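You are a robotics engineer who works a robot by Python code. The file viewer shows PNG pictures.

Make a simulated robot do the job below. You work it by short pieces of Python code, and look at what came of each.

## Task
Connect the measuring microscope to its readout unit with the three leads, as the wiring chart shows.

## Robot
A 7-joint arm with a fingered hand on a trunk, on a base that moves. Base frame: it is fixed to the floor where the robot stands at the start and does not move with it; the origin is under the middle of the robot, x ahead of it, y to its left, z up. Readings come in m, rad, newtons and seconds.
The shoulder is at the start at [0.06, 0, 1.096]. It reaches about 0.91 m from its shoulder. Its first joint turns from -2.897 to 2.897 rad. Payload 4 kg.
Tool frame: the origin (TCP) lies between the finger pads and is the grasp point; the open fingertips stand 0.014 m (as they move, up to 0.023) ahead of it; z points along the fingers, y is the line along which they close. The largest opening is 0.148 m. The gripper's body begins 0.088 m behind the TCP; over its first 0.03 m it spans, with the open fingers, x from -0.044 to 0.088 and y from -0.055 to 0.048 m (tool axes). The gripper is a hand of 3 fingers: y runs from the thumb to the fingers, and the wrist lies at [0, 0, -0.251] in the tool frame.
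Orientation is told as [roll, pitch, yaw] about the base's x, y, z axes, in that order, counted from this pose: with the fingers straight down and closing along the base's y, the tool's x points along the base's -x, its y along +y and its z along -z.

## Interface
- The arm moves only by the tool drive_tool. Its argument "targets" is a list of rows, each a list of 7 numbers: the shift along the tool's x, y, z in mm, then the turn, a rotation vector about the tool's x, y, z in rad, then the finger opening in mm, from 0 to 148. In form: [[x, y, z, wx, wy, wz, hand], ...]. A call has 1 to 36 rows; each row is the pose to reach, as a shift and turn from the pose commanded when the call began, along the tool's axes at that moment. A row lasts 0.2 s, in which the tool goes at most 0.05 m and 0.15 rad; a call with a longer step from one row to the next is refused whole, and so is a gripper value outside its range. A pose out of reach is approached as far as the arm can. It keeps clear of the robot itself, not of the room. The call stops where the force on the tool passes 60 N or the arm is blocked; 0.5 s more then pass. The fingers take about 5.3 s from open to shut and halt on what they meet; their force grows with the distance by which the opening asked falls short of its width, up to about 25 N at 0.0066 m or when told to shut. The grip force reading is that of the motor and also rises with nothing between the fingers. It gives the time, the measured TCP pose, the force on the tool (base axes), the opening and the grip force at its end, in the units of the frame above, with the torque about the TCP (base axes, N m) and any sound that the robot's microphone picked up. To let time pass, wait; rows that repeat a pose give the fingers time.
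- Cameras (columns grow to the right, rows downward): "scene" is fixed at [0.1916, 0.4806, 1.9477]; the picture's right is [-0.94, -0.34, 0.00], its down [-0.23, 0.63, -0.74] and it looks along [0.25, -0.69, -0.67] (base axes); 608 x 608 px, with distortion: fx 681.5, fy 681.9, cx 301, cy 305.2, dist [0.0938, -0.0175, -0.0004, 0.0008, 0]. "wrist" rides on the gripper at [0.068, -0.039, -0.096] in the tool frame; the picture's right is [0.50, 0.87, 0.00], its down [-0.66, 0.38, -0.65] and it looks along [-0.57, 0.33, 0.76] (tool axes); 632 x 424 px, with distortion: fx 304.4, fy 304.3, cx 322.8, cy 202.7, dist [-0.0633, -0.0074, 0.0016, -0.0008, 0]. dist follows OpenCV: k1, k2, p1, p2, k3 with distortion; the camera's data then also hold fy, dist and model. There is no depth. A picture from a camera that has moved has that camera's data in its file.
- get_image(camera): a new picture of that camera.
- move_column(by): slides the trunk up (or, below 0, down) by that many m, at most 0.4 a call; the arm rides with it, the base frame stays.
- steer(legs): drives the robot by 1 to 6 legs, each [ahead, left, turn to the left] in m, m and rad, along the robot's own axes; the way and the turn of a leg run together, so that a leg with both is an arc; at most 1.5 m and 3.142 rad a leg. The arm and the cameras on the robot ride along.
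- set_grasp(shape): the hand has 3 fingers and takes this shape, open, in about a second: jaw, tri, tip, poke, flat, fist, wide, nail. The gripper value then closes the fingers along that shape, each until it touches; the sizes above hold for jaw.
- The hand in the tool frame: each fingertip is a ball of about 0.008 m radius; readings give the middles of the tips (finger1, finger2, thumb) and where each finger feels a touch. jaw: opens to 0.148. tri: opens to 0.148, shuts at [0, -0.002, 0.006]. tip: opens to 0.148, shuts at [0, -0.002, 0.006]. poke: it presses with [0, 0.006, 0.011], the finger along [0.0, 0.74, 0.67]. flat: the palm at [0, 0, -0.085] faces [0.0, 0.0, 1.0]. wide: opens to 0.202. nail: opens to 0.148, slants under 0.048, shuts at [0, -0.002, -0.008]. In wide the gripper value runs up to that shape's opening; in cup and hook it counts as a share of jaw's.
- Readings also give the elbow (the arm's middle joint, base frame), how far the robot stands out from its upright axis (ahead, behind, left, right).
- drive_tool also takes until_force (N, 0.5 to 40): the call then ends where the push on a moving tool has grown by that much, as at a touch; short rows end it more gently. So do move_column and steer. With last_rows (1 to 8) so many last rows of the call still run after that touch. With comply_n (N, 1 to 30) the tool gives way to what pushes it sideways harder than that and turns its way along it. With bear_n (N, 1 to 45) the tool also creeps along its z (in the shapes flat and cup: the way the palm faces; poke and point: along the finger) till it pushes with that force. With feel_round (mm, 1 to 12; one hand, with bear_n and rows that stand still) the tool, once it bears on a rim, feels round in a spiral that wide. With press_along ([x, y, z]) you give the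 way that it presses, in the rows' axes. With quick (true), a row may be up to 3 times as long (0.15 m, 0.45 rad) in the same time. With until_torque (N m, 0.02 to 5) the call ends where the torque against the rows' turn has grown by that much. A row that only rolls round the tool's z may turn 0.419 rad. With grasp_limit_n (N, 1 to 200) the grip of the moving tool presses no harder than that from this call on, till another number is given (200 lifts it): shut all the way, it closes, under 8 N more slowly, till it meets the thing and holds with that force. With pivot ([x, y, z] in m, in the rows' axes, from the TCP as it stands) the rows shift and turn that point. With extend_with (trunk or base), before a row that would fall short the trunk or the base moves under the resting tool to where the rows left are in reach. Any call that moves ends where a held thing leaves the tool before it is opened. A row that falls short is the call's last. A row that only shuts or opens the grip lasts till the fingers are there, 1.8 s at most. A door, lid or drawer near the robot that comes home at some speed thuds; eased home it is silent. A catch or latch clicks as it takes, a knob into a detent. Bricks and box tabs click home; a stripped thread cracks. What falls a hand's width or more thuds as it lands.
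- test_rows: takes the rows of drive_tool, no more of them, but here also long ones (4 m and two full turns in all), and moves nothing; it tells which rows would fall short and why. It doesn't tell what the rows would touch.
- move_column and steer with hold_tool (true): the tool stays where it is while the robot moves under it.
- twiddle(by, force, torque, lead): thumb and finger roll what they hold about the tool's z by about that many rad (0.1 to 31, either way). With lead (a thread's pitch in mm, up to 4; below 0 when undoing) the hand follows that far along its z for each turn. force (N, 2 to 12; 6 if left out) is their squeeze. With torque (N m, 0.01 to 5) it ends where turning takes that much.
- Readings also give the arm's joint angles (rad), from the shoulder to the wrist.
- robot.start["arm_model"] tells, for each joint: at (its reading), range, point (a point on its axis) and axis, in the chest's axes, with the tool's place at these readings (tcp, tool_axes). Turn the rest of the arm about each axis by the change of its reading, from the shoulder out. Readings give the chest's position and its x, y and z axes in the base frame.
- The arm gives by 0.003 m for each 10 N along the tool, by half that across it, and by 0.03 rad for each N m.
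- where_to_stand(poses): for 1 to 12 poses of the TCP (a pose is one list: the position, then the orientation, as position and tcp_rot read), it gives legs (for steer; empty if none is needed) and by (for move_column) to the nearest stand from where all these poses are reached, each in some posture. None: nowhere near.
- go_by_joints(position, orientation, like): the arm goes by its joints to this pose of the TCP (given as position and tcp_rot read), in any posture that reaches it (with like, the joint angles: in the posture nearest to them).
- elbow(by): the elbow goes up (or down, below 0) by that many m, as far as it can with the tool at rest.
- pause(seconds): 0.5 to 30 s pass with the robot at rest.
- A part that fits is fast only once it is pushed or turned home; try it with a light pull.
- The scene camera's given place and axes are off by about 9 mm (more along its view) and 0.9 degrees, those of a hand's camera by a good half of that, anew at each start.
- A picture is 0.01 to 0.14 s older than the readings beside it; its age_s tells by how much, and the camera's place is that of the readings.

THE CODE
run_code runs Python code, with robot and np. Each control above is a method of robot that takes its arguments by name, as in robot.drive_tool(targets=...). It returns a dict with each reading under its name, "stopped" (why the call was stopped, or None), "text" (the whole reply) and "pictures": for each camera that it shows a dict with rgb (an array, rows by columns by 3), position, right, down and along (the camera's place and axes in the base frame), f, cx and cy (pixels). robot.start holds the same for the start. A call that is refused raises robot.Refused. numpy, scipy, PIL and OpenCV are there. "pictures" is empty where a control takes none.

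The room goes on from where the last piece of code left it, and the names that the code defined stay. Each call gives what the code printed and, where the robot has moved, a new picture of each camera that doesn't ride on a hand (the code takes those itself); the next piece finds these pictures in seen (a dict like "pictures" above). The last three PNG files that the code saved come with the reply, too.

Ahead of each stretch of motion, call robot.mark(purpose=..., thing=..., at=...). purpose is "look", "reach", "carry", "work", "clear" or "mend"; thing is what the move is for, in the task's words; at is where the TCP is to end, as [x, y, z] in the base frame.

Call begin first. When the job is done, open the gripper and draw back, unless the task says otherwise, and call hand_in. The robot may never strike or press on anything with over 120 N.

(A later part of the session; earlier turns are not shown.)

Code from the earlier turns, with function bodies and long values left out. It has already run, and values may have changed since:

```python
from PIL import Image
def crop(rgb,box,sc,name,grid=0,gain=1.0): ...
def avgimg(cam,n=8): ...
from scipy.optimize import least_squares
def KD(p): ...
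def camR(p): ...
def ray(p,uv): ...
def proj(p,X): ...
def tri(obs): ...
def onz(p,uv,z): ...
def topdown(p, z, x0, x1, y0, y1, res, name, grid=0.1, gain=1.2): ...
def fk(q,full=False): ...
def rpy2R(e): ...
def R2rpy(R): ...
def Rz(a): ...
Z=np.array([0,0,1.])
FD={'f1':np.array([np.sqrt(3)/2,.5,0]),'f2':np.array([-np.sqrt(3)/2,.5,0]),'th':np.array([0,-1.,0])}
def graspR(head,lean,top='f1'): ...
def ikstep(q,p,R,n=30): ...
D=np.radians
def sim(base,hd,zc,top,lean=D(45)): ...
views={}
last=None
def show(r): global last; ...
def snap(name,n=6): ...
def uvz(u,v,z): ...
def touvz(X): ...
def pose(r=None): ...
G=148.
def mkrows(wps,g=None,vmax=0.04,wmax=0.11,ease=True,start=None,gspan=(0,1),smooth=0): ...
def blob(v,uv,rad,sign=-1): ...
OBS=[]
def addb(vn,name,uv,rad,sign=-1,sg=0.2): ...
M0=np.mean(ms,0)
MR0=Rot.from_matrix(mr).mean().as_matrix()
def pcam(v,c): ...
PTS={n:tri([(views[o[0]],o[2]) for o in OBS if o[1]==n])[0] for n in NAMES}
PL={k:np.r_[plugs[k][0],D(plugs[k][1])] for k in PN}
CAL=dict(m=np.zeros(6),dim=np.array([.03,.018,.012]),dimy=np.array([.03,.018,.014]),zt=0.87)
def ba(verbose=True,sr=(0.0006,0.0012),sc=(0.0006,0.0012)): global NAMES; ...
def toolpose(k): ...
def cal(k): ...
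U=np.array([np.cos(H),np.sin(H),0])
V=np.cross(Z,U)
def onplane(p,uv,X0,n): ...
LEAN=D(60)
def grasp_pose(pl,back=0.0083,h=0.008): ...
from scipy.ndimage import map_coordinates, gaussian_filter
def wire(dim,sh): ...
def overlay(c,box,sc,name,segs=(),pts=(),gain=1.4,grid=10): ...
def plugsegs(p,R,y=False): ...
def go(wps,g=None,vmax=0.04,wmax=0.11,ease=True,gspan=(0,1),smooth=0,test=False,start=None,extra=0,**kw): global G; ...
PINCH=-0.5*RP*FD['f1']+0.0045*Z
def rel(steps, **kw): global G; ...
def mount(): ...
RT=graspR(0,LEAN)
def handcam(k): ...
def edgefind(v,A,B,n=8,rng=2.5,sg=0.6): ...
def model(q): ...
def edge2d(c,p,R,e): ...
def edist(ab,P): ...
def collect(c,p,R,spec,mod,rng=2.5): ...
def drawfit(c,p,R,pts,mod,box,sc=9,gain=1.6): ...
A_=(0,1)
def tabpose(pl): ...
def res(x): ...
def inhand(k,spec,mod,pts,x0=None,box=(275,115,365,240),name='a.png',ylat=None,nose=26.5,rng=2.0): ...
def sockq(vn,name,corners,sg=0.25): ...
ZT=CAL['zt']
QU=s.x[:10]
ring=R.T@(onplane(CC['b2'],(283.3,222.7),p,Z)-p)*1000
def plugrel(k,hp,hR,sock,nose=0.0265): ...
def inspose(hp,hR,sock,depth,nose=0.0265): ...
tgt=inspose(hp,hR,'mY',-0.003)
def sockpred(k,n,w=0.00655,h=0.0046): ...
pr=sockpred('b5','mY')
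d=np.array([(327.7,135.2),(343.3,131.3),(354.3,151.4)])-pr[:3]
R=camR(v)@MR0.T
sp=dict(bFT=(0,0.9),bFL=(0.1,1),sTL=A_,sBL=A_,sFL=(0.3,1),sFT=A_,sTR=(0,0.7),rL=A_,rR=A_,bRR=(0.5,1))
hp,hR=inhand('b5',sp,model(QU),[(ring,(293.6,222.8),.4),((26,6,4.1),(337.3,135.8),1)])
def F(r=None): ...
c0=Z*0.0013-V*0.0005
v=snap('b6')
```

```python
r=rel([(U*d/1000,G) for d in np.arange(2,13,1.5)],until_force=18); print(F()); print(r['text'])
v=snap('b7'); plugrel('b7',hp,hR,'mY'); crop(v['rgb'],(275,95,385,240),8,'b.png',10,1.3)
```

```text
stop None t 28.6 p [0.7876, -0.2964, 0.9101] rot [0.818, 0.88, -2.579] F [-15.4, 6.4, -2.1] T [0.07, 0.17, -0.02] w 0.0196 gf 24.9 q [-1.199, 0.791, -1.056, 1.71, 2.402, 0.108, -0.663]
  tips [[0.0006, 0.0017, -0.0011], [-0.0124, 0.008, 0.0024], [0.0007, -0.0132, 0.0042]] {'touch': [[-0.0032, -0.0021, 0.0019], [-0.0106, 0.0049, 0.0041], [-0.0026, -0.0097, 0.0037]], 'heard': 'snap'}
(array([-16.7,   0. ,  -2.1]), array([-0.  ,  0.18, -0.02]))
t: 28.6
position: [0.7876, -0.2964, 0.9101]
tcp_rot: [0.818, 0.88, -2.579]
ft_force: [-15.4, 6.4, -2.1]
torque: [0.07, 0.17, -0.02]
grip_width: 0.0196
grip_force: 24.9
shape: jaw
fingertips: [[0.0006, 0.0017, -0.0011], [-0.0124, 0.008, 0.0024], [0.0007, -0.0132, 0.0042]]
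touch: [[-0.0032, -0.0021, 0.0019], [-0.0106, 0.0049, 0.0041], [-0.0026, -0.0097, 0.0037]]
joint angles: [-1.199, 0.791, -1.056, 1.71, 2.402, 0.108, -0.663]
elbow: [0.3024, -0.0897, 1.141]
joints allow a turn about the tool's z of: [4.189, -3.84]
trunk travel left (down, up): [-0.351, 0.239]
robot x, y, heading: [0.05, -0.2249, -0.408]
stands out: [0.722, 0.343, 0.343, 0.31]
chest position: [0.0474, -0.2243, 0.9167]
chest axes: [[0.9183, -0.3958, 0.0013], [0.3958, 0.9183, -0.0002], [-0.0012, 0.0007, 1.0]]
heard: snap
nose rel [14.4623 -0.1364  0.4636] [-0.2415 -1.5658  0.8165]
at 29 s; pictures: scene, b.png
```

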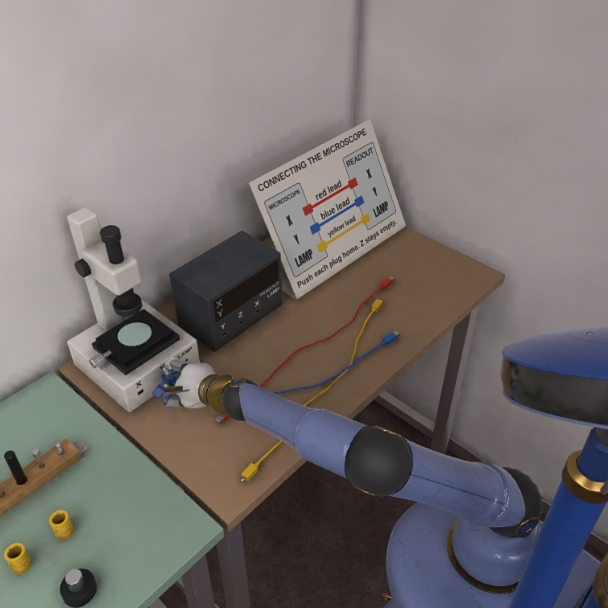

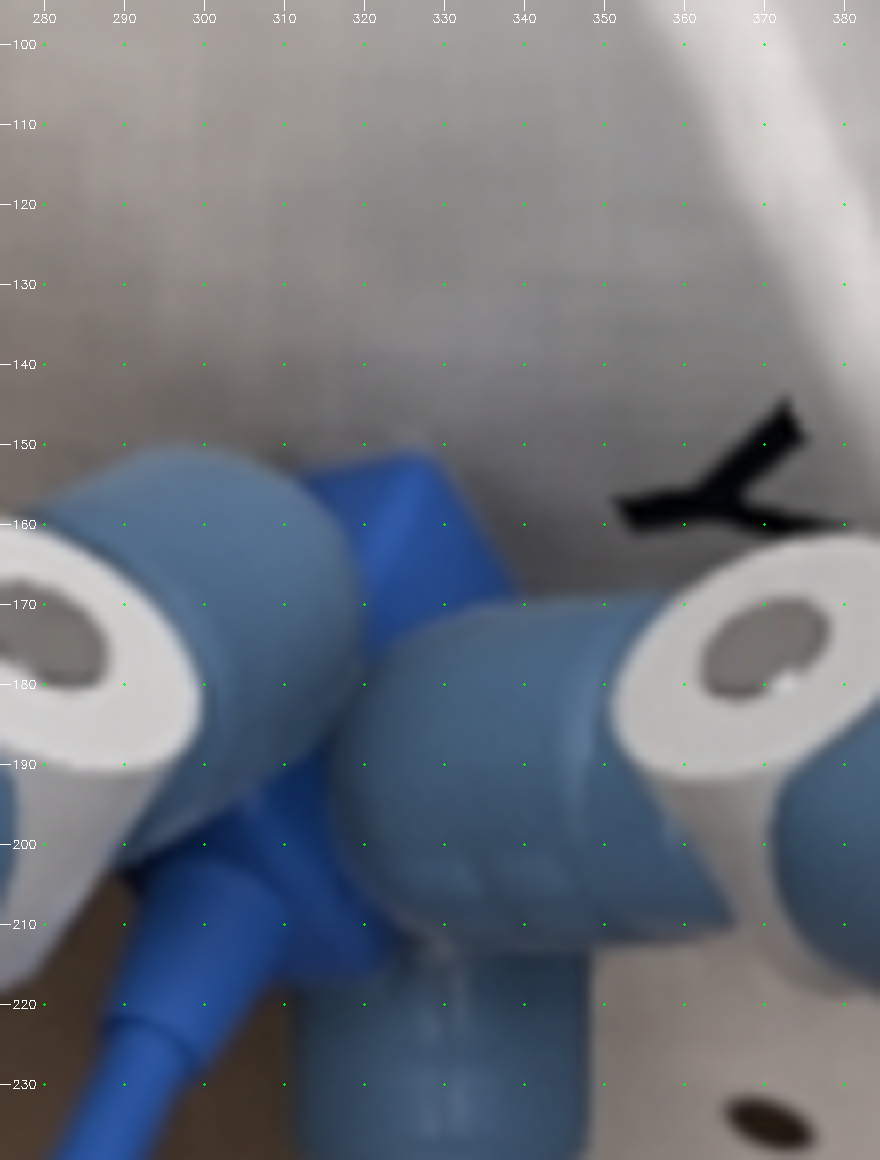

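```python
r=rel([(-U*d/1000,G) for d in [3,6,7.5,7.5]]); print(F())
v=snap('b8'); plugrel('b8',hp,hR,'mY'); crop(v['rgb'],(275,95,385,240),6,'b.png',10,1.3); crop(v['rgb'],(0,0,632,424),2,'a.png',50,1.2)
```

```text
stop None t 29.9 p [0.7868, -0.2979, 0.9095] rot [0.823, 0.885, -2.575] F [0.1, 0.0, -1.0] T [0.01, 0.04, -0.01] w 0.0198 gf 24.9 q [-1.22, 0.801, -1.08, 1.724, 2.414, 0.122, -0.658]
  tips [[0.0011, 0.0028, -0.0016], [-0.0118, 0.0083, 0.0032], [0.0007, -0.0132, 0.0042]] {'touch': [[-0.0037, -0.0006, 0.0035], [-0.0102, 0.0043, 0.004], [-0.0022, -0.0097, 0.0034]]}
(array([ 0.1,  0. , -1. ]), array([-0.01,  0.04, -0.01]))
nose rel [13.8423 -0.7275  0.5191] [-0.203  -1.875   0.8251]
at 30 s; pictures: scene, b.png, a.png
```

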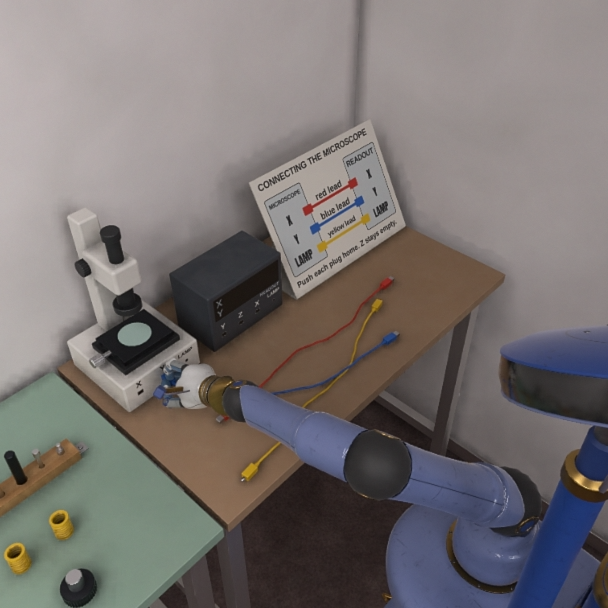

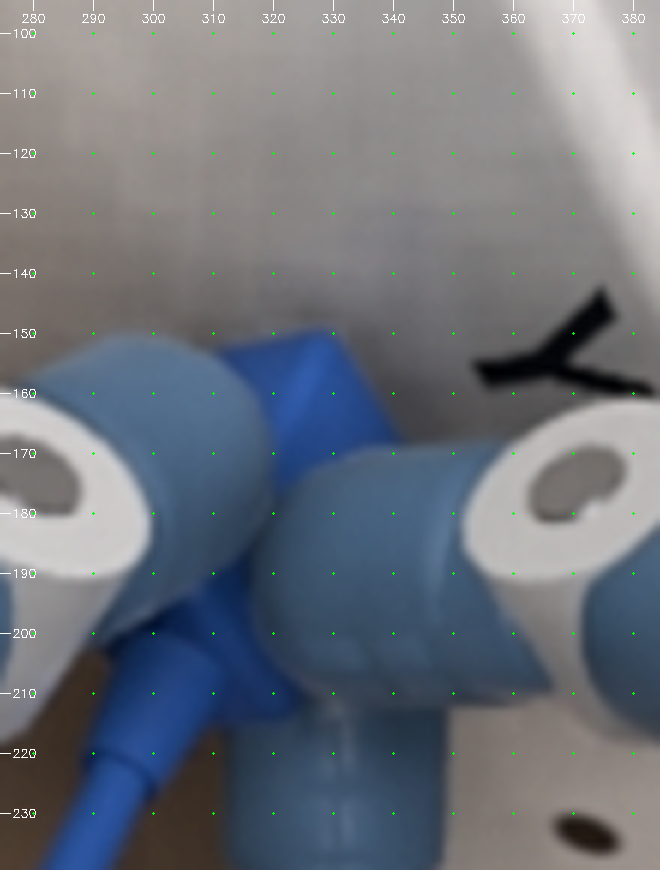

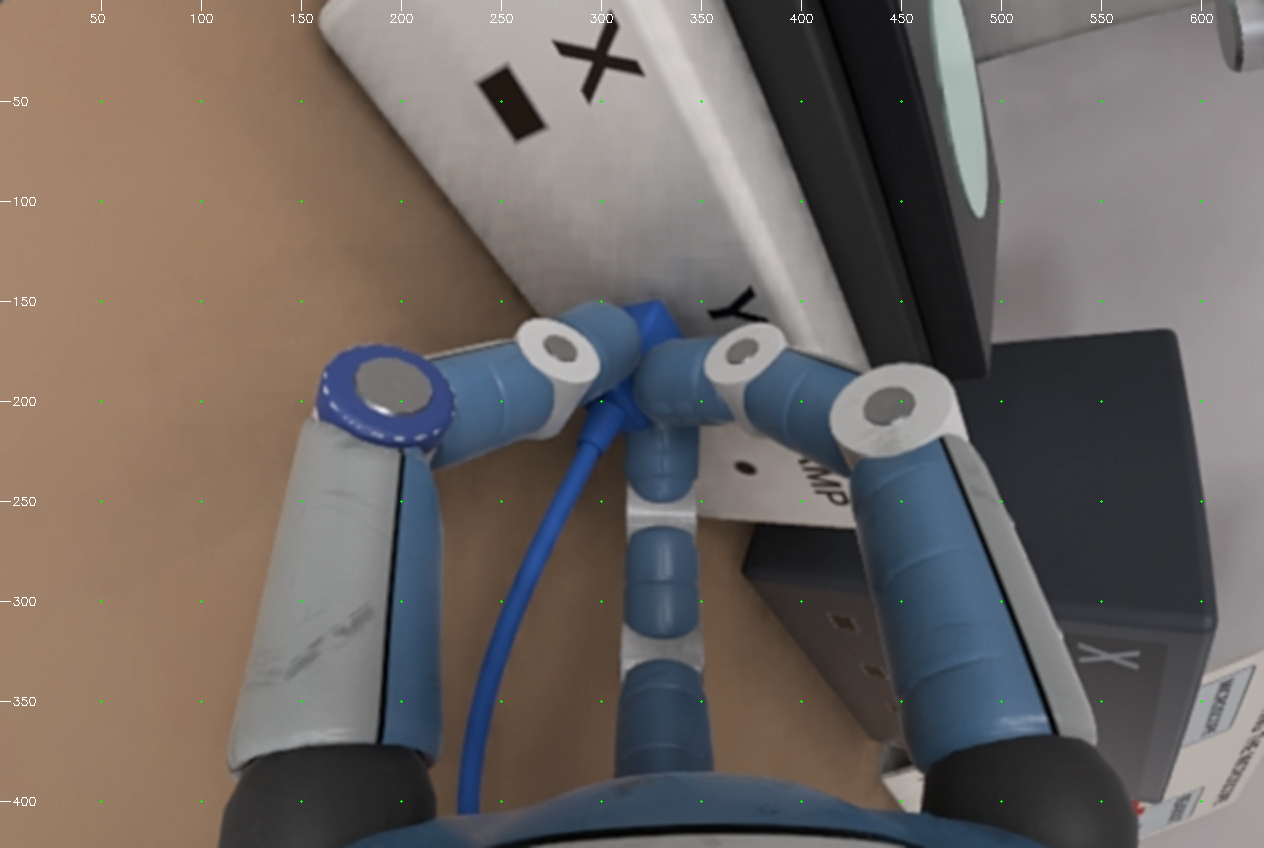

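```python
r=rel([(-U*0.0016,G)]*2); f=F()[0]; print(f)
snap('b9'); plugrel('b9',hp,hR,'mY')
if f[0]>1.5:
    p,R=pose(); robot.mark(purpose='clear',thing='blue lead, microscope plug',at=(p-U*0.06+Z*0.05).tolist())
    r=rel([(U*0.0008,10),(U*0.0008,15),(U*0.0005,20),(-U*0.001,24),(-U*0.005+Z*0.003,29),(-U*0.014+Z*0.012,33),(-U*0.03+Z*0.027,33),(-U*0.048+Z*0.042,33),(-U*0.06+Z*0.05,33)])
    v=snap('b10'); crop(v['rgb'],(0,0,632,424),2,'a.png',50,1.2)
    Sx=avgimg('scene',4); crop(Sx['rgb'],(100,260,420,500),4,'b.png',20,1.3)
```

```text
stop None t 30.8 p [0.7864, -0.2978, 0.909] rot [0.823, 0.885, -2.574] F [2.5, -0.9, -2.1] T [-0.02, 0.02, 0.01] w 0.0198 gf 24.9 q [-1.225, 0.805, -1.087, 1.728, 2.416, 0.126, -0.656]
  tips [[0.0011, 0.0028, -0.0016], [-0.0118, 0.0083, 0.0032], [0.0007, -0.0132, 0.0042]] {'touch': [[-0.0041, -0.0013, 0.0016], [-0.01, 0.0037, 0.0035], [-0.0016, -0.0095, 0.0036]]}
[ 2.7  0.1 -2.1]
nose rel [13.4311 -0.7796  0.0634] [-0.2083 -1.8954  0.8628]
stop None t 33.0 p [0.7281, -0.273, 0.9591] rot [0.827, 0.886, -2.572] F [-0.1, -0.4, 0.2] T [-0.02, 0.01, 0.01] w 0.0326 gf 0.0 q [-1.48, 0.625, -1.244, 1.892, 2.353, 0.044, -0.681]
  tips [[0.0211, 0.0119, 0.006], [-0.0215, 0.0129, 0.0059], [0.0001, -0.024, 0.0054]] {}
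at 33 s; pictures: scene, a.png, b.png
```

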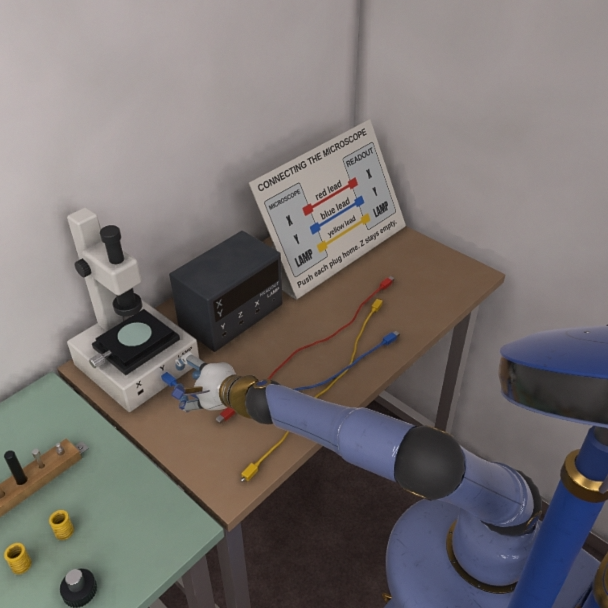

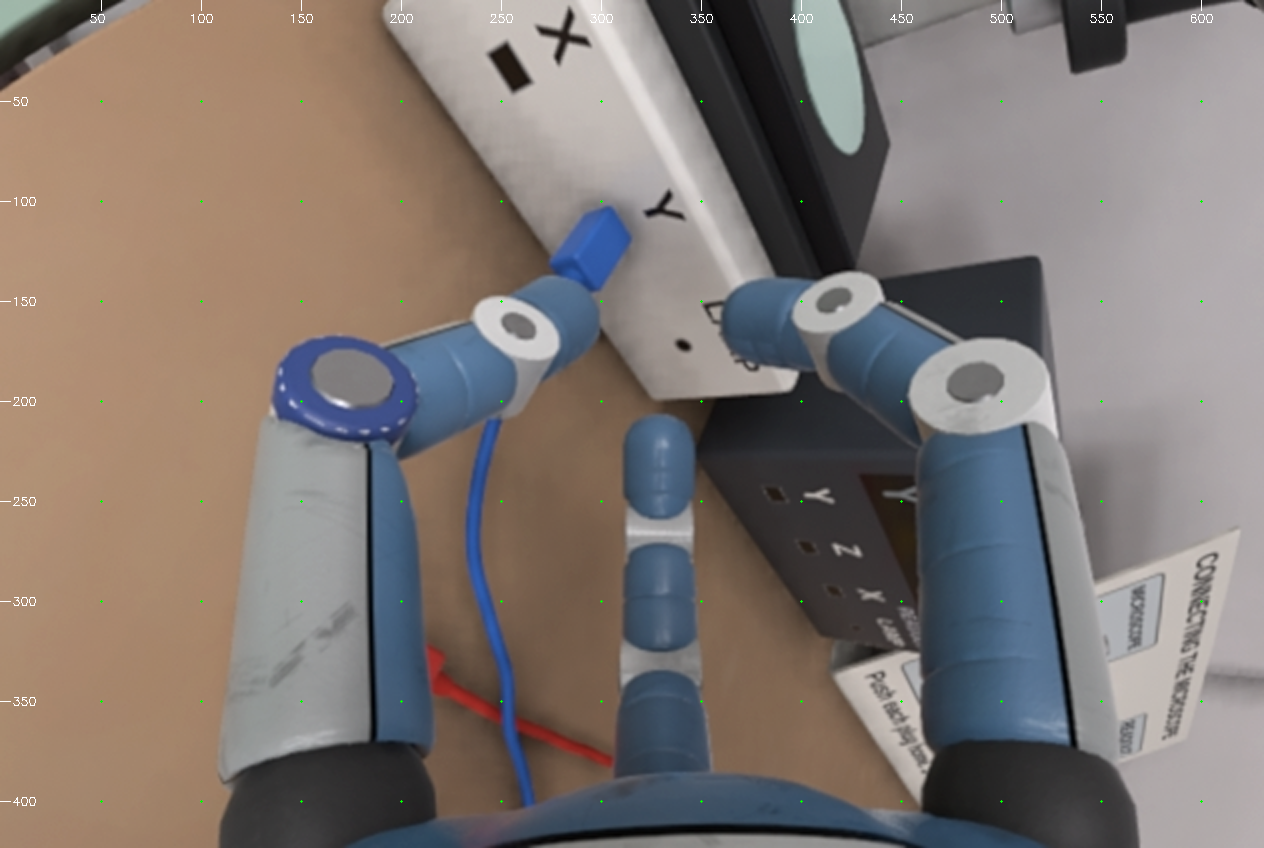

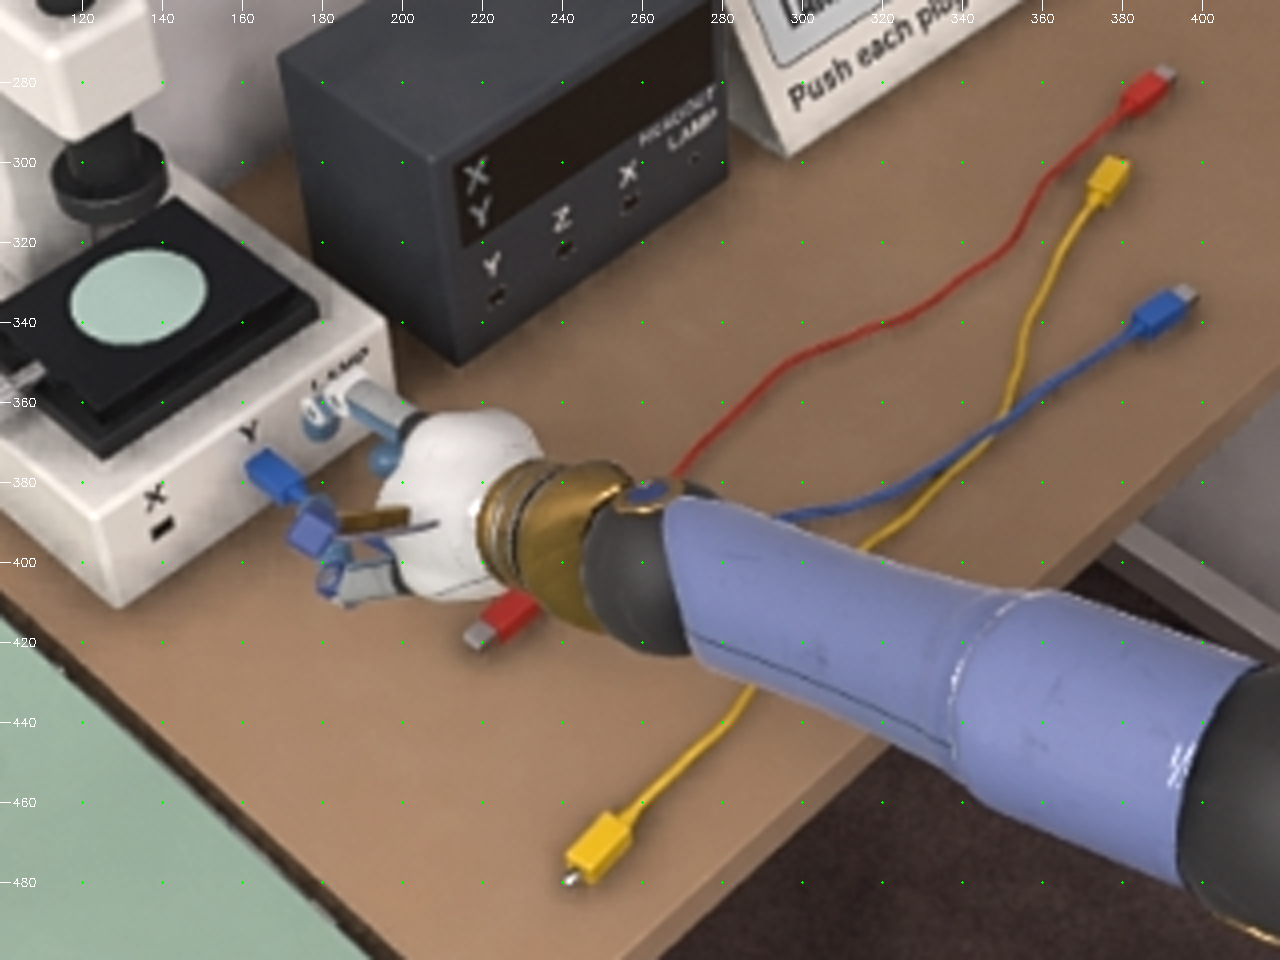

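```python
c=cal('b10'); print([touvz(onz(c,uv,ZT+0.004)) for uv in [(236,270),(243,300),(252,335),(254,357),(263,400)]])
sockq('b10','mX',sockpred('b10','mX')); addb('b10','mL',(341,172),7); addb('b10','rY',(387,246),8,sg=.3); addb('b10','rZ',(403,273),7,sg=.3); addb('b10','rX',(416,295),6,sg=.3)
sockq('b8','mX',sockpred('b8','mX')); addb('b8','mL',(372,233),9)
ba(False); ZT=CAL['zt']; print(CAL); 
for k in ['mX','mY','mL','rY','rX','rL']: print(k,touvz(PTS[k]))
pg,Rg,a=grasp_pose(PL['redA'])
go([(pg+Z*0.04,Rg),(pg+Z*0.02,Rg,0.012)],test=True)
robot.mark(purpose='reach',thing='red lead, microscope plug',at=pg.tolist())
r=go([(pg+Z*0.04,Rg),(pg+Z*0.02,Rg,0.012)],wmax=0.12); print(pg+Z*0.02,R2rpy(Rg))
v=snap('c1'); c=cal('c1'); crop(v['rgb'],(0,0,632,424),2,'a.png',50,1.2)
Image.fromarray(drawfit(c,*tabpose(PL['redA']),{},model(QU),(255,115,365,240),8)).save('b.png')
```

```text
[array([ 0.7571, -0.0212,  0.8637]), array([ 0.7441, -0.0391,  0.8637]), array([ 0.7286, -0.0616,  0.8637]), array([ 0.7171, -0.073 ,  0.8637]), array([ 0.6951, -0.101 ,  0.8637])]
{'m': array([ 0.0031, -0.0063, -0.0056, -0.0104,  0.0038,  0.0008]), 'dim': array([0.0291, 0.0151, 0.0126]), 'dimy': array([0.0299, 0.0152, 0.0123]), 'zt': np.float64(0.8596958514936376)}
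mX [0.8633 0.0835 0.8974]
mY [0.8633 0.0238 0.8973]
mL [ 0.8636 -0.036   0.8971]
rY [ 0.8638 -0.1431  0.8969]
rX [ 0.8638 -0.247   0.8967]
rL [ 0.8631 -0.2992  0.8972]
19 every row is in reach
fingertips at the last pose, as now bent (base frame): [[0.658, -0.276, 0.917], [0.672, -0.301, 0.886], [0.632, -0.286, 0.886]]
stop None t 36.8 p [0.6519, -0.2916, 0.8979] rot [0.712, 0.85, -1.07] F [-0.6, 0.0, -0.2] T [-0.01, -0.03, 0.0] w 0.0322 gf 0.1 q [-0.387, 0.794, -0.744, 1.431, 1.442, 1.737, -1.154]
  tips [[0.0211, 0.0119, 0.006], [-0.0215, 0.0129, 0.0059], [0.0001, -0.024, 0.0054]] {}
[ 0.6516 -0.2917  0.8975] [ 0.7137  0.8481 -1.0717]
at 37 s; pictures: scene, a.png, b.png
```

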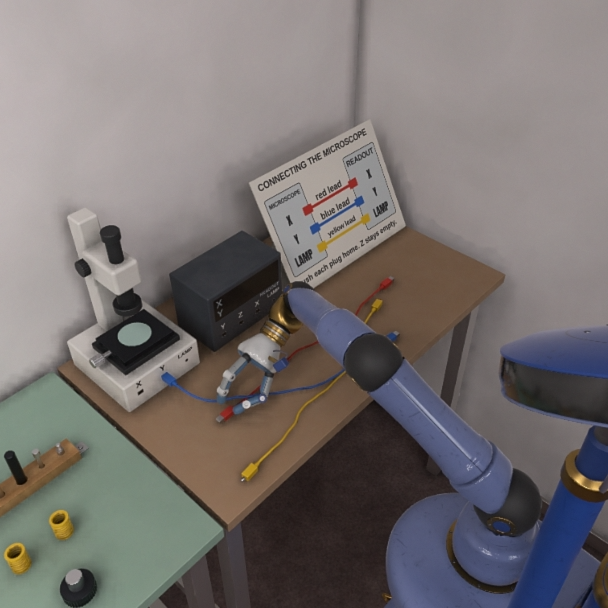

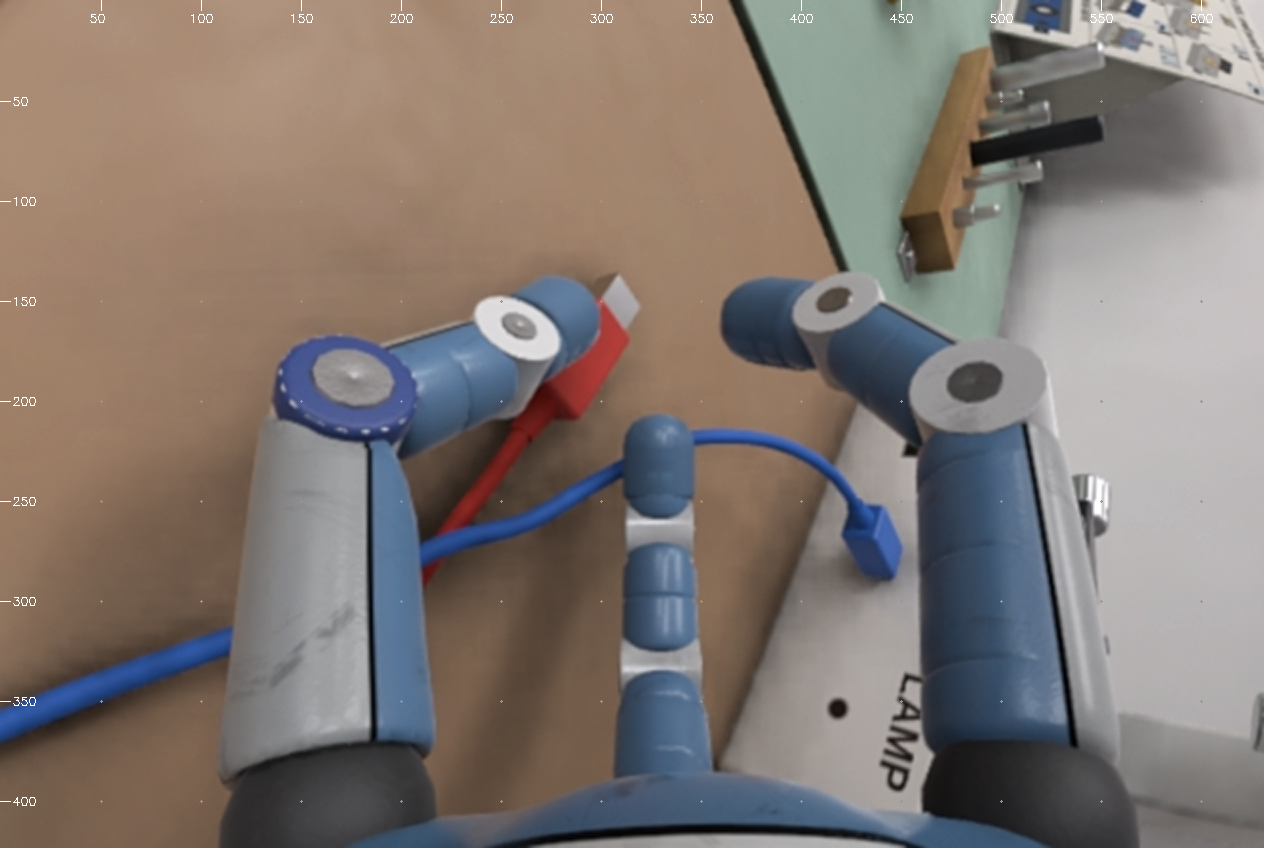

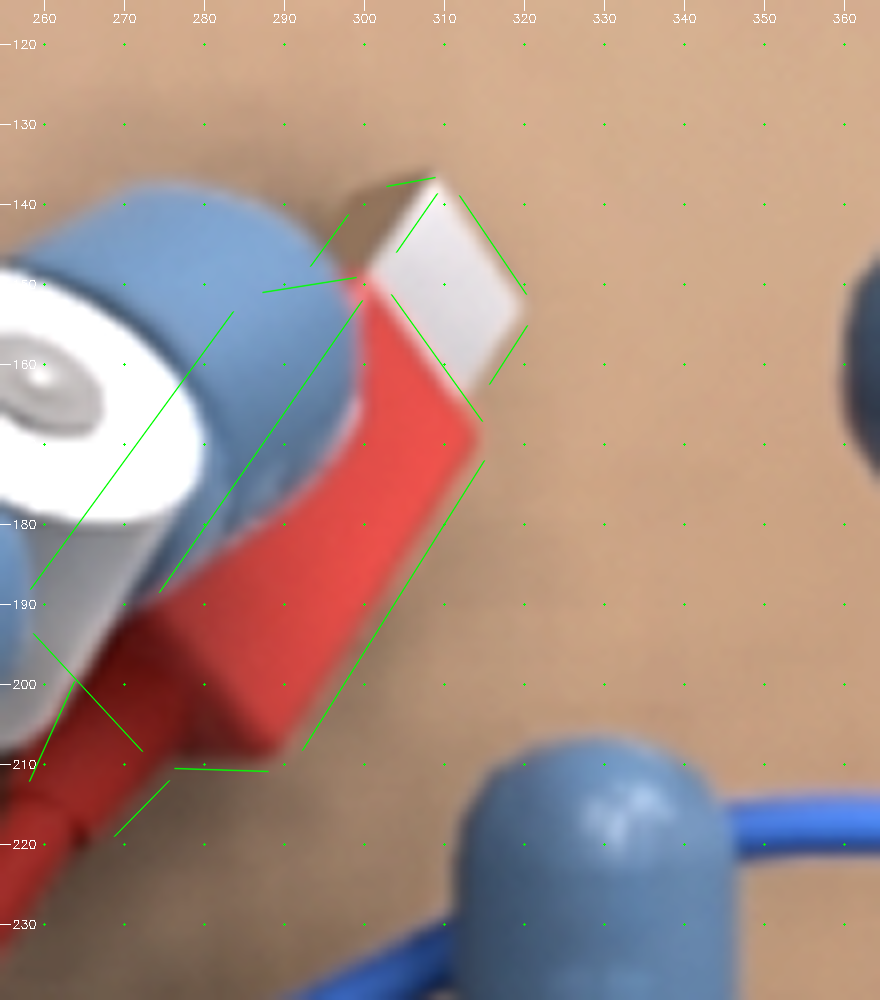

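```python
def curve(P,n=60):
    P=np.array(P,float); t=np.r_[0,np.cumsum(np.linalg.norm(np.diff(P,axis=0),axis=1))]
    from scipy.interpolate import CubicSpline
    return CubicSpline(t,P)(np.linspace(0,t[-1],n))
cA=cal('c1');cB=cal('b10')
KB=curve([(246.5,211),(240,235),(236,265),(243,300),(252,335),(254,357),(257,378),(263,400)],200)
Pc,Rp=np.r_[PL['redA'][:2],ZT],Rz(PL['redA'][2]); CB=[]
for uv in [(400,227),(375,219),(350,218),(330,224),(310,233.5),(290,245),(270,257),(250,264),(230,269),(215,274)]:
    best=min((tri([(cA,uv),(cB,k)]) for k in KB),key=lambda t:t[1][0]); X=Rp.T@(best[0]-Pc)*1000; CB.append(X); print(uv,X.round(1),best[1],(Rp.T@(onz(cA,uv,ZT+0.0025)-Pc)*1000).round(1))
c=handcam('c1'); J={}
for n,j,uv in [('f1','k',(487,190.5)),('f1','d',(416.5,149.5)),('th','k',(176.5,188.5)),('th','d',(259.3,162.5))]:
    nn=np.cross(Z,FD[n]); nn*=np.sign(nn@mount()[0]); X=RT.T@onplane(c,uv,RT@nn*0.0085,RT@nn); J[n+j]=(X@FD[n]*1000,X[2]*1000)
print(J)
CBc=curve(CB,80)
for lean in [60,55,50,45]:
    R=graspR(0,D(lean)); P=np.array([R@(FD['f2']*r_+Z*z_) for r_,z_ in [(24.3,6),J['f1d'],J['f1k']]]); P=P-[P[0,0]+8.3,0,P[0,2]-8.7]
    Fp=np.r_[np.linspace(P[0],P[1],20),np.linspace(P[1],P[2],20)]
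    print(lean,P.round(1).tolist(),(np.linalg.norm(Fp[:,None]-CBc[None],axis=2).min()-8.5-2.4).round(1))
```

```text
(400, 227) [ 24.9 -67.7  33.3] [2.0, 2.0] [  60.8 -120.3    2.5]
(375, 219) [ 17.  -52.7  26.8] [0.1, 0.1] [ 40.9 -84.3   2.5]
(350, 218) [  3.2 -34.4  25.1] [0.0, 0.0] [ 21.9 -59.1   2.5]
(330, 224) [-14.1 -16.7  31.7] [0.0, 0.0] [  6.1 -45.3   2.5]
(310, 233.5) [-24.1 -10.9  29.2] [0.0, 0.0] [ -8.9 -34.7   2.5]
(290, 245) [-32.1  -9.4  23.1] [0.0, 0.0] [-22.7 -26.3   2.5]
(270, 257) [-40.   -8.3  16.6] [0.0, 0.0] [-35.1 -19.    2.5]
(250, 264) [-47.4  -3.   14. ] [0.0, 0.0] [-44.3 -11.1   2.5]
(230, 269) [-54.2   3.9  13.9] [0.0, 0.0] [-51.8  -3.3   2.5]
(215, 274) [-59.1   7.8  13.1] [0.0, 0.0] [-57.3   1.6   2.5]
{'f1k': (np.float64(51.83127330638331), np.float64(-40.40296118060117)), 'f1d': (np.float64(39.50266487324382), np.float64(-9.901055277435113)), 'thk': (np.float64(53.14566021062254), np.float64(-40.38609393406315)), 'thd': (np.float64(33.970511656246764), np.float64(-14.120115460914239))}
60 [[-8.3, -21.0, 8.7], [-25.9, -34.2, 10.1], [-55.4, -44.9, 20.0]] 9.9
55 [[-8.3, -21.0, 8.7], [-25.7, -34.2, 11.6], [-54.2, -44.9, 24.0]] 9.8
50 [[-8.3, -21.0, 8.7], [-25.4, -34.2, 13.1], [-52.7, -44.9, 28.0]] 9.6
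45 [[-8.3, -21.0, 8.7], [-24.9, -34.2, 14.6], [-50.8, -44.9, 31.8]] 9.3
at 37 s; pictures: none, as the robot has not moved
```

```python
Sx=avgimg('scene',6); Sx['rgbf']=Sx['rgb'].astype(np.float32); cS=cal(Sx)
def cmask(v,col):
    a=v['rgbf']; R_,G_,B_=a[...,0],a[...,1],a[...,2]
    return {'b':(B_-R_)/(B_+R_+20),'r':(R_-G_)/(R_+G_+20)}[col]
def ridge(v,pts,col='b',rng=5):
    m=cmask(v,col); P=curve(pts,40); T=np.gradient(P,axis=0); T/=np.linalg.norm(T,axis=1)[:,None]; out=[]; ts=np.arange(-rng,rng+.01,.25)
    for p,t in zip(P,T):
        n=np.array([-t[1],t[0]]); Qq=p+ts[:,None]*n; w=map_coordinates(m,[Qq[:,1],Qq[:,0]],order=1); w=np.clip(w-(w.min()+w.max())/2,0,None); out.append(p+n*(w@ts)/w.sum())
    return np.array(out)
RS=ridge(cS,[(178,386),(186,393),(196,398),(208,401),(216,401)],rng=3)
RB=ridge(cB,KB[::20],rng=8); RA=curve([(425,249),(400,227),(375,219),(350,218),(330,224),(310,233.5),(290,245),(270,257),(250,264),(230,269),(215,274)],300); RB=curve(RB,400)
CB=[]
for uv in RS[::4].tolist()+[RS[-1]]:
    zs=np.arange(0.002,0.04,0.0005); Xs=np.array([onz(cS,uv,ZT+z) for z in zs])
    eA=np.linalg.norm(proj(cA,Xs)[:,None]-RA[None],axis=2).min(1); eB=np.linalg.norm(proj(cB,Xs)[:,None]-RB[None],axis=2).min(1)
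    i=np.argmin(eA**2+eB**2); CB.append(Rp.T@(Xs[i]-Pc)*1000); print(np.round(uv,1),CB[-1].round(1),eA[i].round(1),eB[i].round(1),zs[eA.argmin()],zs[eB.argmin()])
crop(Sx['rgb'],(150,350,280,440),9,'a.png',10,1.3);
```

```text
[178. 386.] [  32.5 -107.2   36.5] 1.3 63.7 0.037000000000000005 0.002
[181.5 388.6] [ 32.6 -96.   37. ] 1.5 49.6 0.036000000000000004 0.0395
[185. 391.] [ 32.1 -86.1  36.5] 3.3 35.3 0.0345 0.0395
[188.6 393.2] [ 30.4 -77.7  34.5] 3.5 21.0 0.0325 0.0395
[192.3 395.2] [ 27.1 -70.6  31. ] 1.3 6.9 0.03 0.0395
[196.2 396.9] [ 23.6 -63.3  28. ] 0.4 2.2 0.028000000000000004 0.0395
[200.3 398.3] [ 19.6 -56.1  25.5] 0.4 2.8 0.025500000000000002 0.0235
[204.4 399.4] [ 15.1 -49.   23.5] 0.3 3.2 0.0235 0.002
[208.5 400.1] [ 10.  -42.5  21.5] 0.3 3.4 0.0215 0.002
[212.7 400.5] [  3.8 -37.   19. ] 0.6 3.4 0.019500000000000003 0.002
[215.9 400.3] [ -1.4 -33.2  18. ] 0.8 2.9 0.019000000000000003 0.002
at 37 s; pictures: a.png
```

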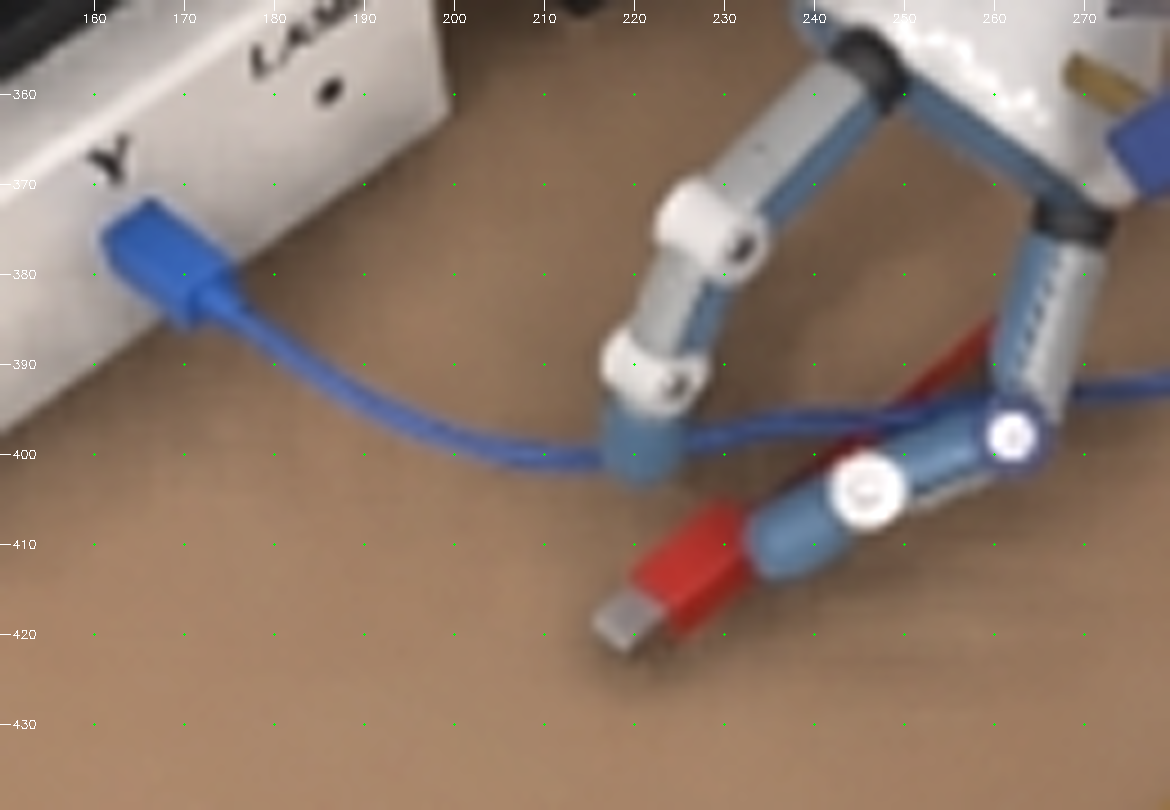

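```python
def fit_table(k,name,spec,mod,rng=2.5,box=(255,115,365,240),save='b.png',pts=()):
    c=cal(k); x=PL[name].copy(); E={}
    def res(x):
        p,R=tabpose(x); return np.concatenate([edist(edge2d(c,p,R,mod[e]),P)/0.4 for e,P in E.items()]+[proj(c,p+R@np.array(X)/1000)[0]-uv for X,uv in pts])
    if len(pts): x=least_squares(res,x,x_scale=0.001).x
    for it in range(2):
        E=collect(c,*tabpose(x),spec,mod,rng); s=least_squares(res,x,x_scale=0.001,loss='soft_l1'); x=s.x
    print(name,'moved',(x[:2]-PL[name][:2])*1000,np.degrees(x[2]-PL[name][2]),'cost',round(s.cost,1),len(s.fun))
    if save: Image.fromarray(drawfit(c,*tabpose(x),E,mod,box,8)).save(save)
    return x
addb('c1','mL',(418.5,354),9); ba(False); ZT=CAL['zt']
pl=fit_table('c1','redA',dict(bTR=A_,bFT=A_,bRR=(0.4,1),sTL=A_,sTR=A_,sFT=A_,rR=A_),model(QU),save=None)
def grasp_pose(pl,back=0.0083,h=0.008,lean=LEAN):
    R=graspR(pl[2],lean); a=Rz(pl[2])[:,0]
    return np.r_[pl[:2],ZT+h]-a*back-R@PINCH,R,a
def tipsrel(k,pl):
    tp,tR=toolpose(k); print('tips in plug frame',((tp+np.array(views[k]['last']['fingertips'])@tR.T-np.r_[pl[:2],ZT])@Rz(pl[2])*1000).round(1).tolist())
pg,Rg,a=grasp_pose(pl,0.008,lean=D(54))
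r=go([(pg+Z*0.013,Rg)],g=27,vmax=0.004,wmax=0.04,start=toolpose('c1'))
v=snap('c2'); tipsrel('c2',pl); crop(v['rgb'],(200,110,440,330),5,'a.png',10,1.3);
```

```text
redA moved [ 0.0296 -0.3725] -0.17229503808875096 cost 1.9 41
stop None t 38.1 p [0.6501, -0.2906, 0.8929] rot [0.6, 0.777, -1.157] F [-0.2, 0.8, -0.6] T [-0.03, 0.0, -0.01] w 0.0252 gf 0.0 q [-0.443, 0.77, -0.785, 1.442, 1.375, 1.676, -1.126]
  tips [[0.019, 0.0115, 0.0059], [-0.0197, 0.0107, 0.0057], [-0.0003, -0.0208, 0.006]] {}
tips in plug frame [[11.4, 0.8, 47.4], [-8.7, -17.8, 20.1], [-7.9, 19.2, 20.9]]
at 38 s; pictures: scene, a.png
```

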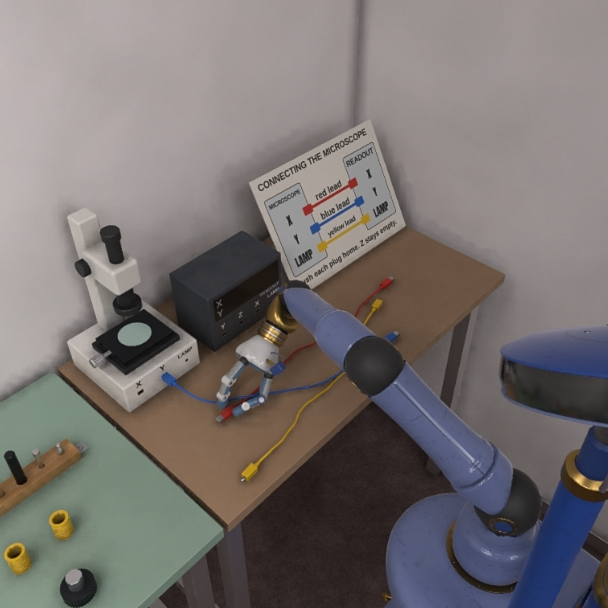

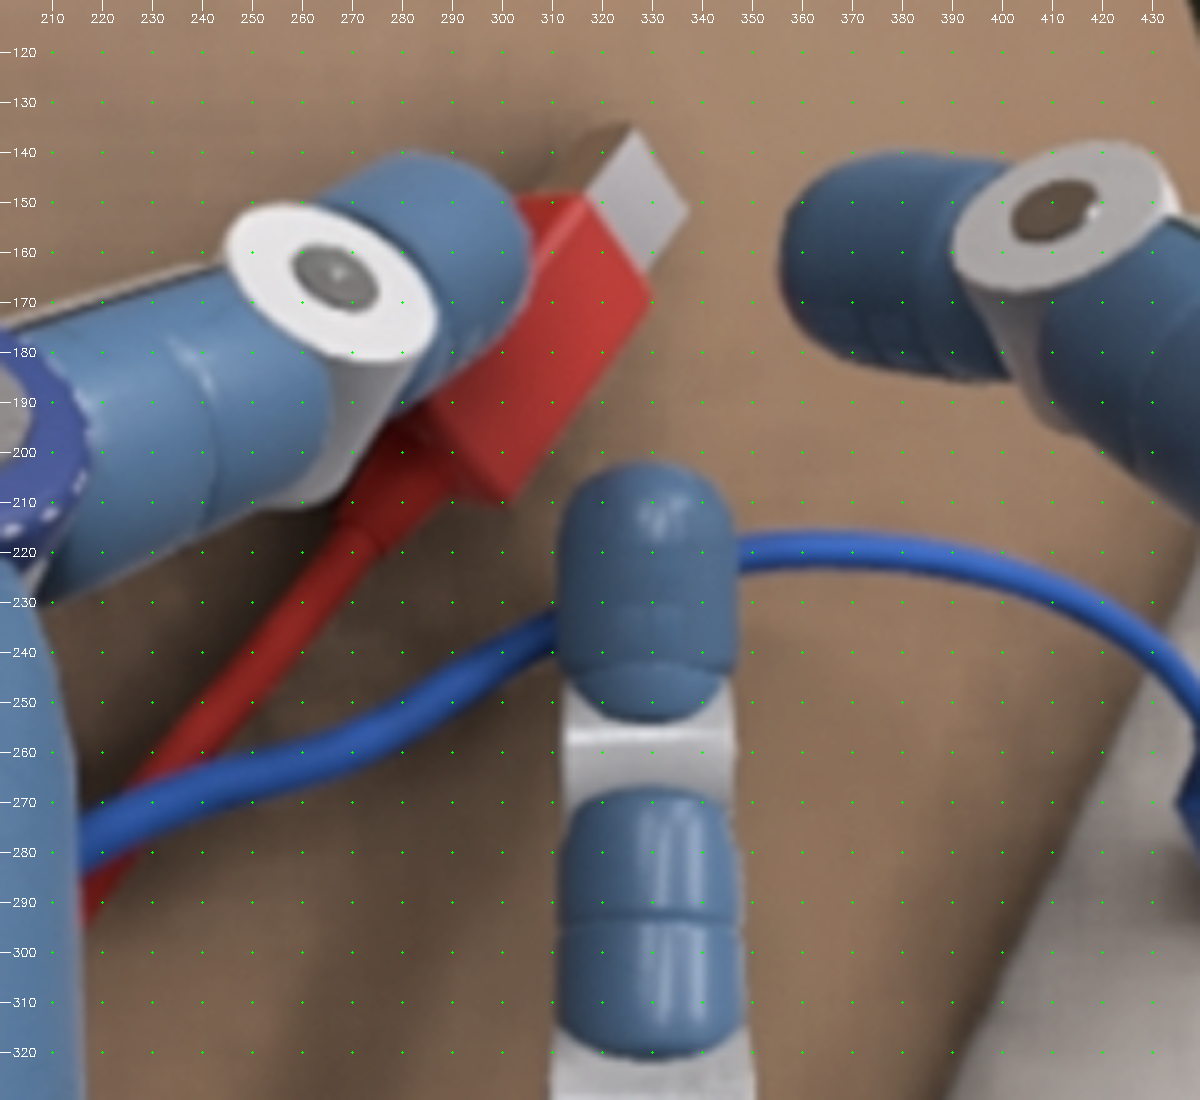

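```python
r=rel([(-Z*d/1000,G) for d in [4,7,9,10.5,12,13]],until_force=4)
v=snap('c3'); tipsrel('c3',pl); crop(v['rgb'],(200,110,440,330),5,'a.png',10,1.3);
pl2=fit_table('c3','redA',dict(bTR=A_,bFT=A_,bFL=(0.3,1),bRR=(0.4,1),sTL=A_,sTR=A_,sFT=A_,rR=A_),model(QU),save=None,rng=3)
```

```text
stop stopped in row 6: the force on the tool changed by as much as was asked; the commanded pose now lies on the row's line, as far along as the tool got t 39.8 p [0.6505, -0.2912, 0.8808] rot [0.6, 0.775, -1.158] F [1.4, 0.6, 2.0] T [-0.08, -0.02, 0.04] w 0.0275 gf 0.0 q [-0.44, 0.78, -0.775, 1.456, 1.379, 1.662, -1.15]
  tips [[0.019, 0.0115, 0.0059], [-0.0179, 0.0105, 0.0054], [-0.0003, -0.0208, 0.006]] {'touch': [None, None, [-0.0047, -0.0219, 0.0154]]}
tips in plug frame [[11.4, 0.6, 35.6], [-8.1, -16.9, 9.7], [-7.8, 19.0, 9.0]]
redA moved [-0.158  -0.2277] -0.26886592743825605 cost 8.2 48
at 40 s; pictures: scene, a.png
```

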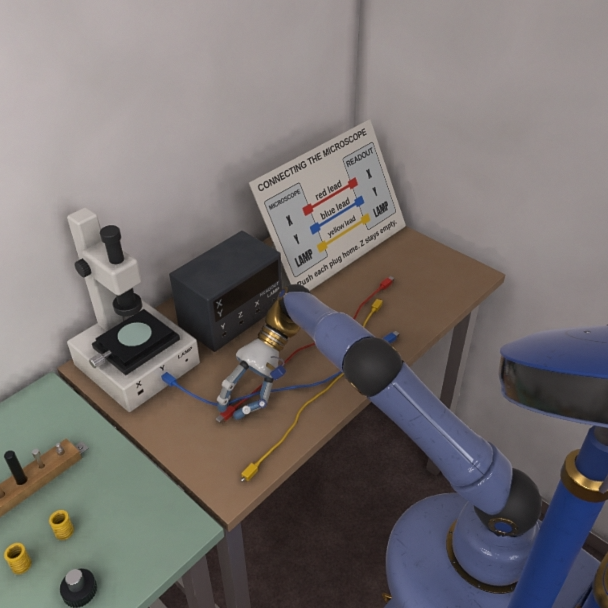

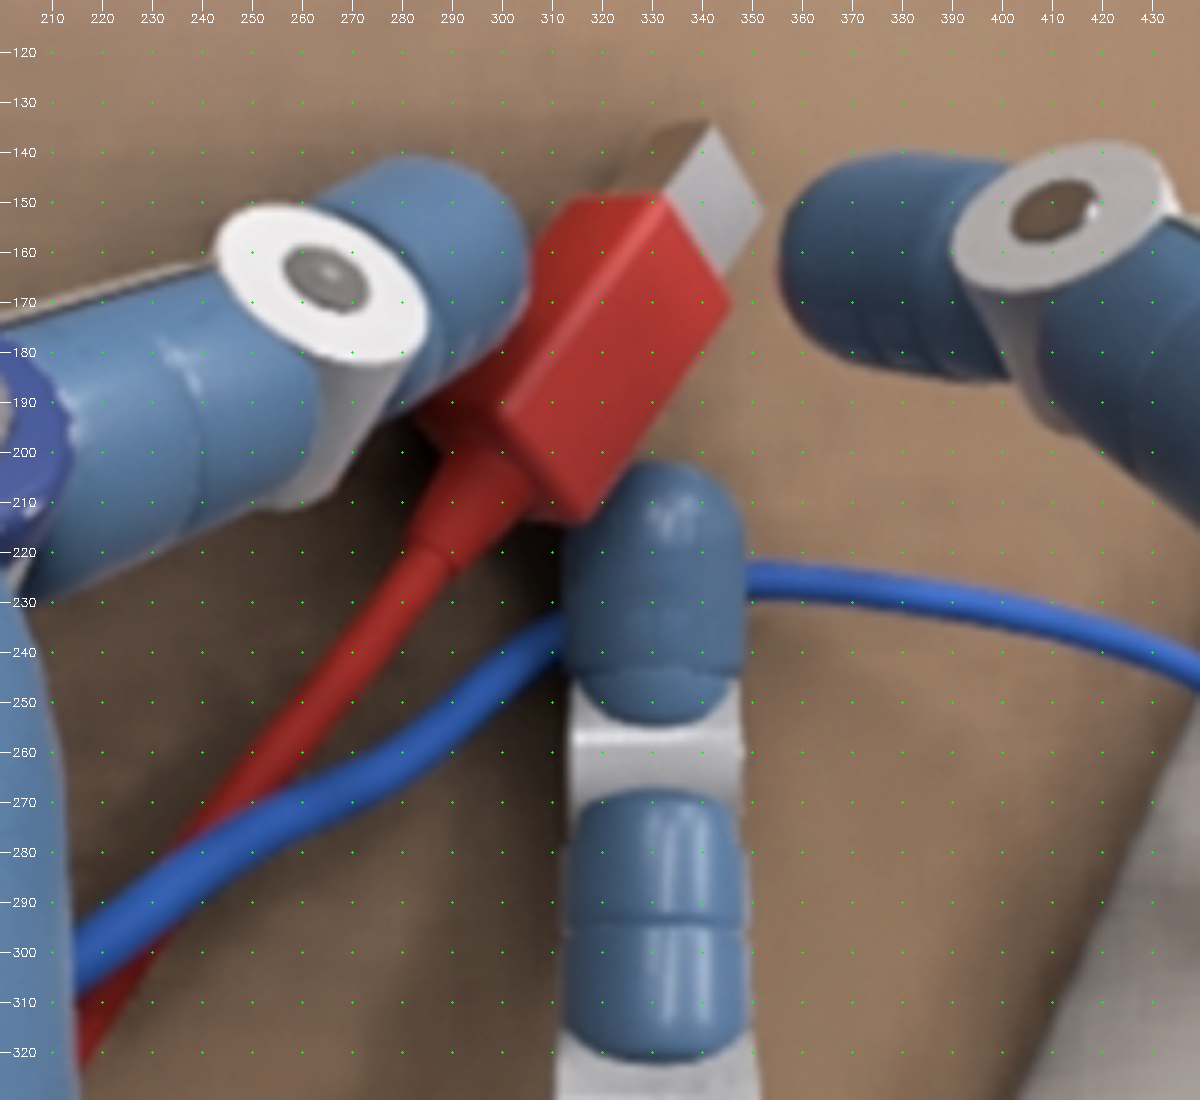

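```python
l=np.cross(Z,a); b=-a*0.0019-l*0.0008; w=-l*D(6)
r=rel([(b*.5-Z*0.0003,27,w*.5),(b-Z*0.0012,23,w),(b-Z*0.0022,18,w),(b-Z*0.0027,13,w),(b-Z*0.0027,4,w)])
v=snap('c4'); tipsrel('c4',pl); crop(v['rgb'],(200,110,440,330),5,'b.png',10,1.3)
spT=dict(bFT=(0,0.9),bFL=(0.2,1),sTL=A_,sTR=A_,sFT=A_,sFL=A_,rL=A_,rR=A_)
hp,hR=inhand('c4',spT,model(QU),[(ring,(294.3,222.7),2),((26,6,4.1),(341,135),2)],rng=3)
```

```text
stop None t 41.2 p [0.6517, -0.2926, 0.8797] rot [0.708, 0.848, -1.077] F [-0.3, -0.2, 1.3] T [0.0, 0.0, -0.02] w 0.0197 gf 18.1 q [-0.377, 0.81, -0.721, 1.461, 1.438, 1.709, -1.194]
  tips [[0.0037, 0.0017, -0.0014], [-0.0097, 0.01, 0.0038], [-0.0009, -0.0137, 0.0046]] {'touch': [[-0.0015, 0.0039, 0.0082], [-0.0078, 0.0046, 0.0041], [-0.0015, -0.0099, 0.003]]}
tips in plug frame [[-7.3, -0.2, 23.5], [-6.5, -14.1, 14.5], [-8.0, 10.8, 10.4]]
pose [  7.22  -0.59 -10.62  -5.05   0.08   1.29] sd [0.48 0.4  0.52 0.94 0.51 0.44] cost 9.5 42 nose [ 33.71   0.   -10.66] [0.49 0.35 0.45]
tips [[0.8, 0.4, 4.2], [1.6, -13.5, -4.8], [0.2, 11.4, -8.9]]
at 41 s; pictures: scene, b.png, a.png
```

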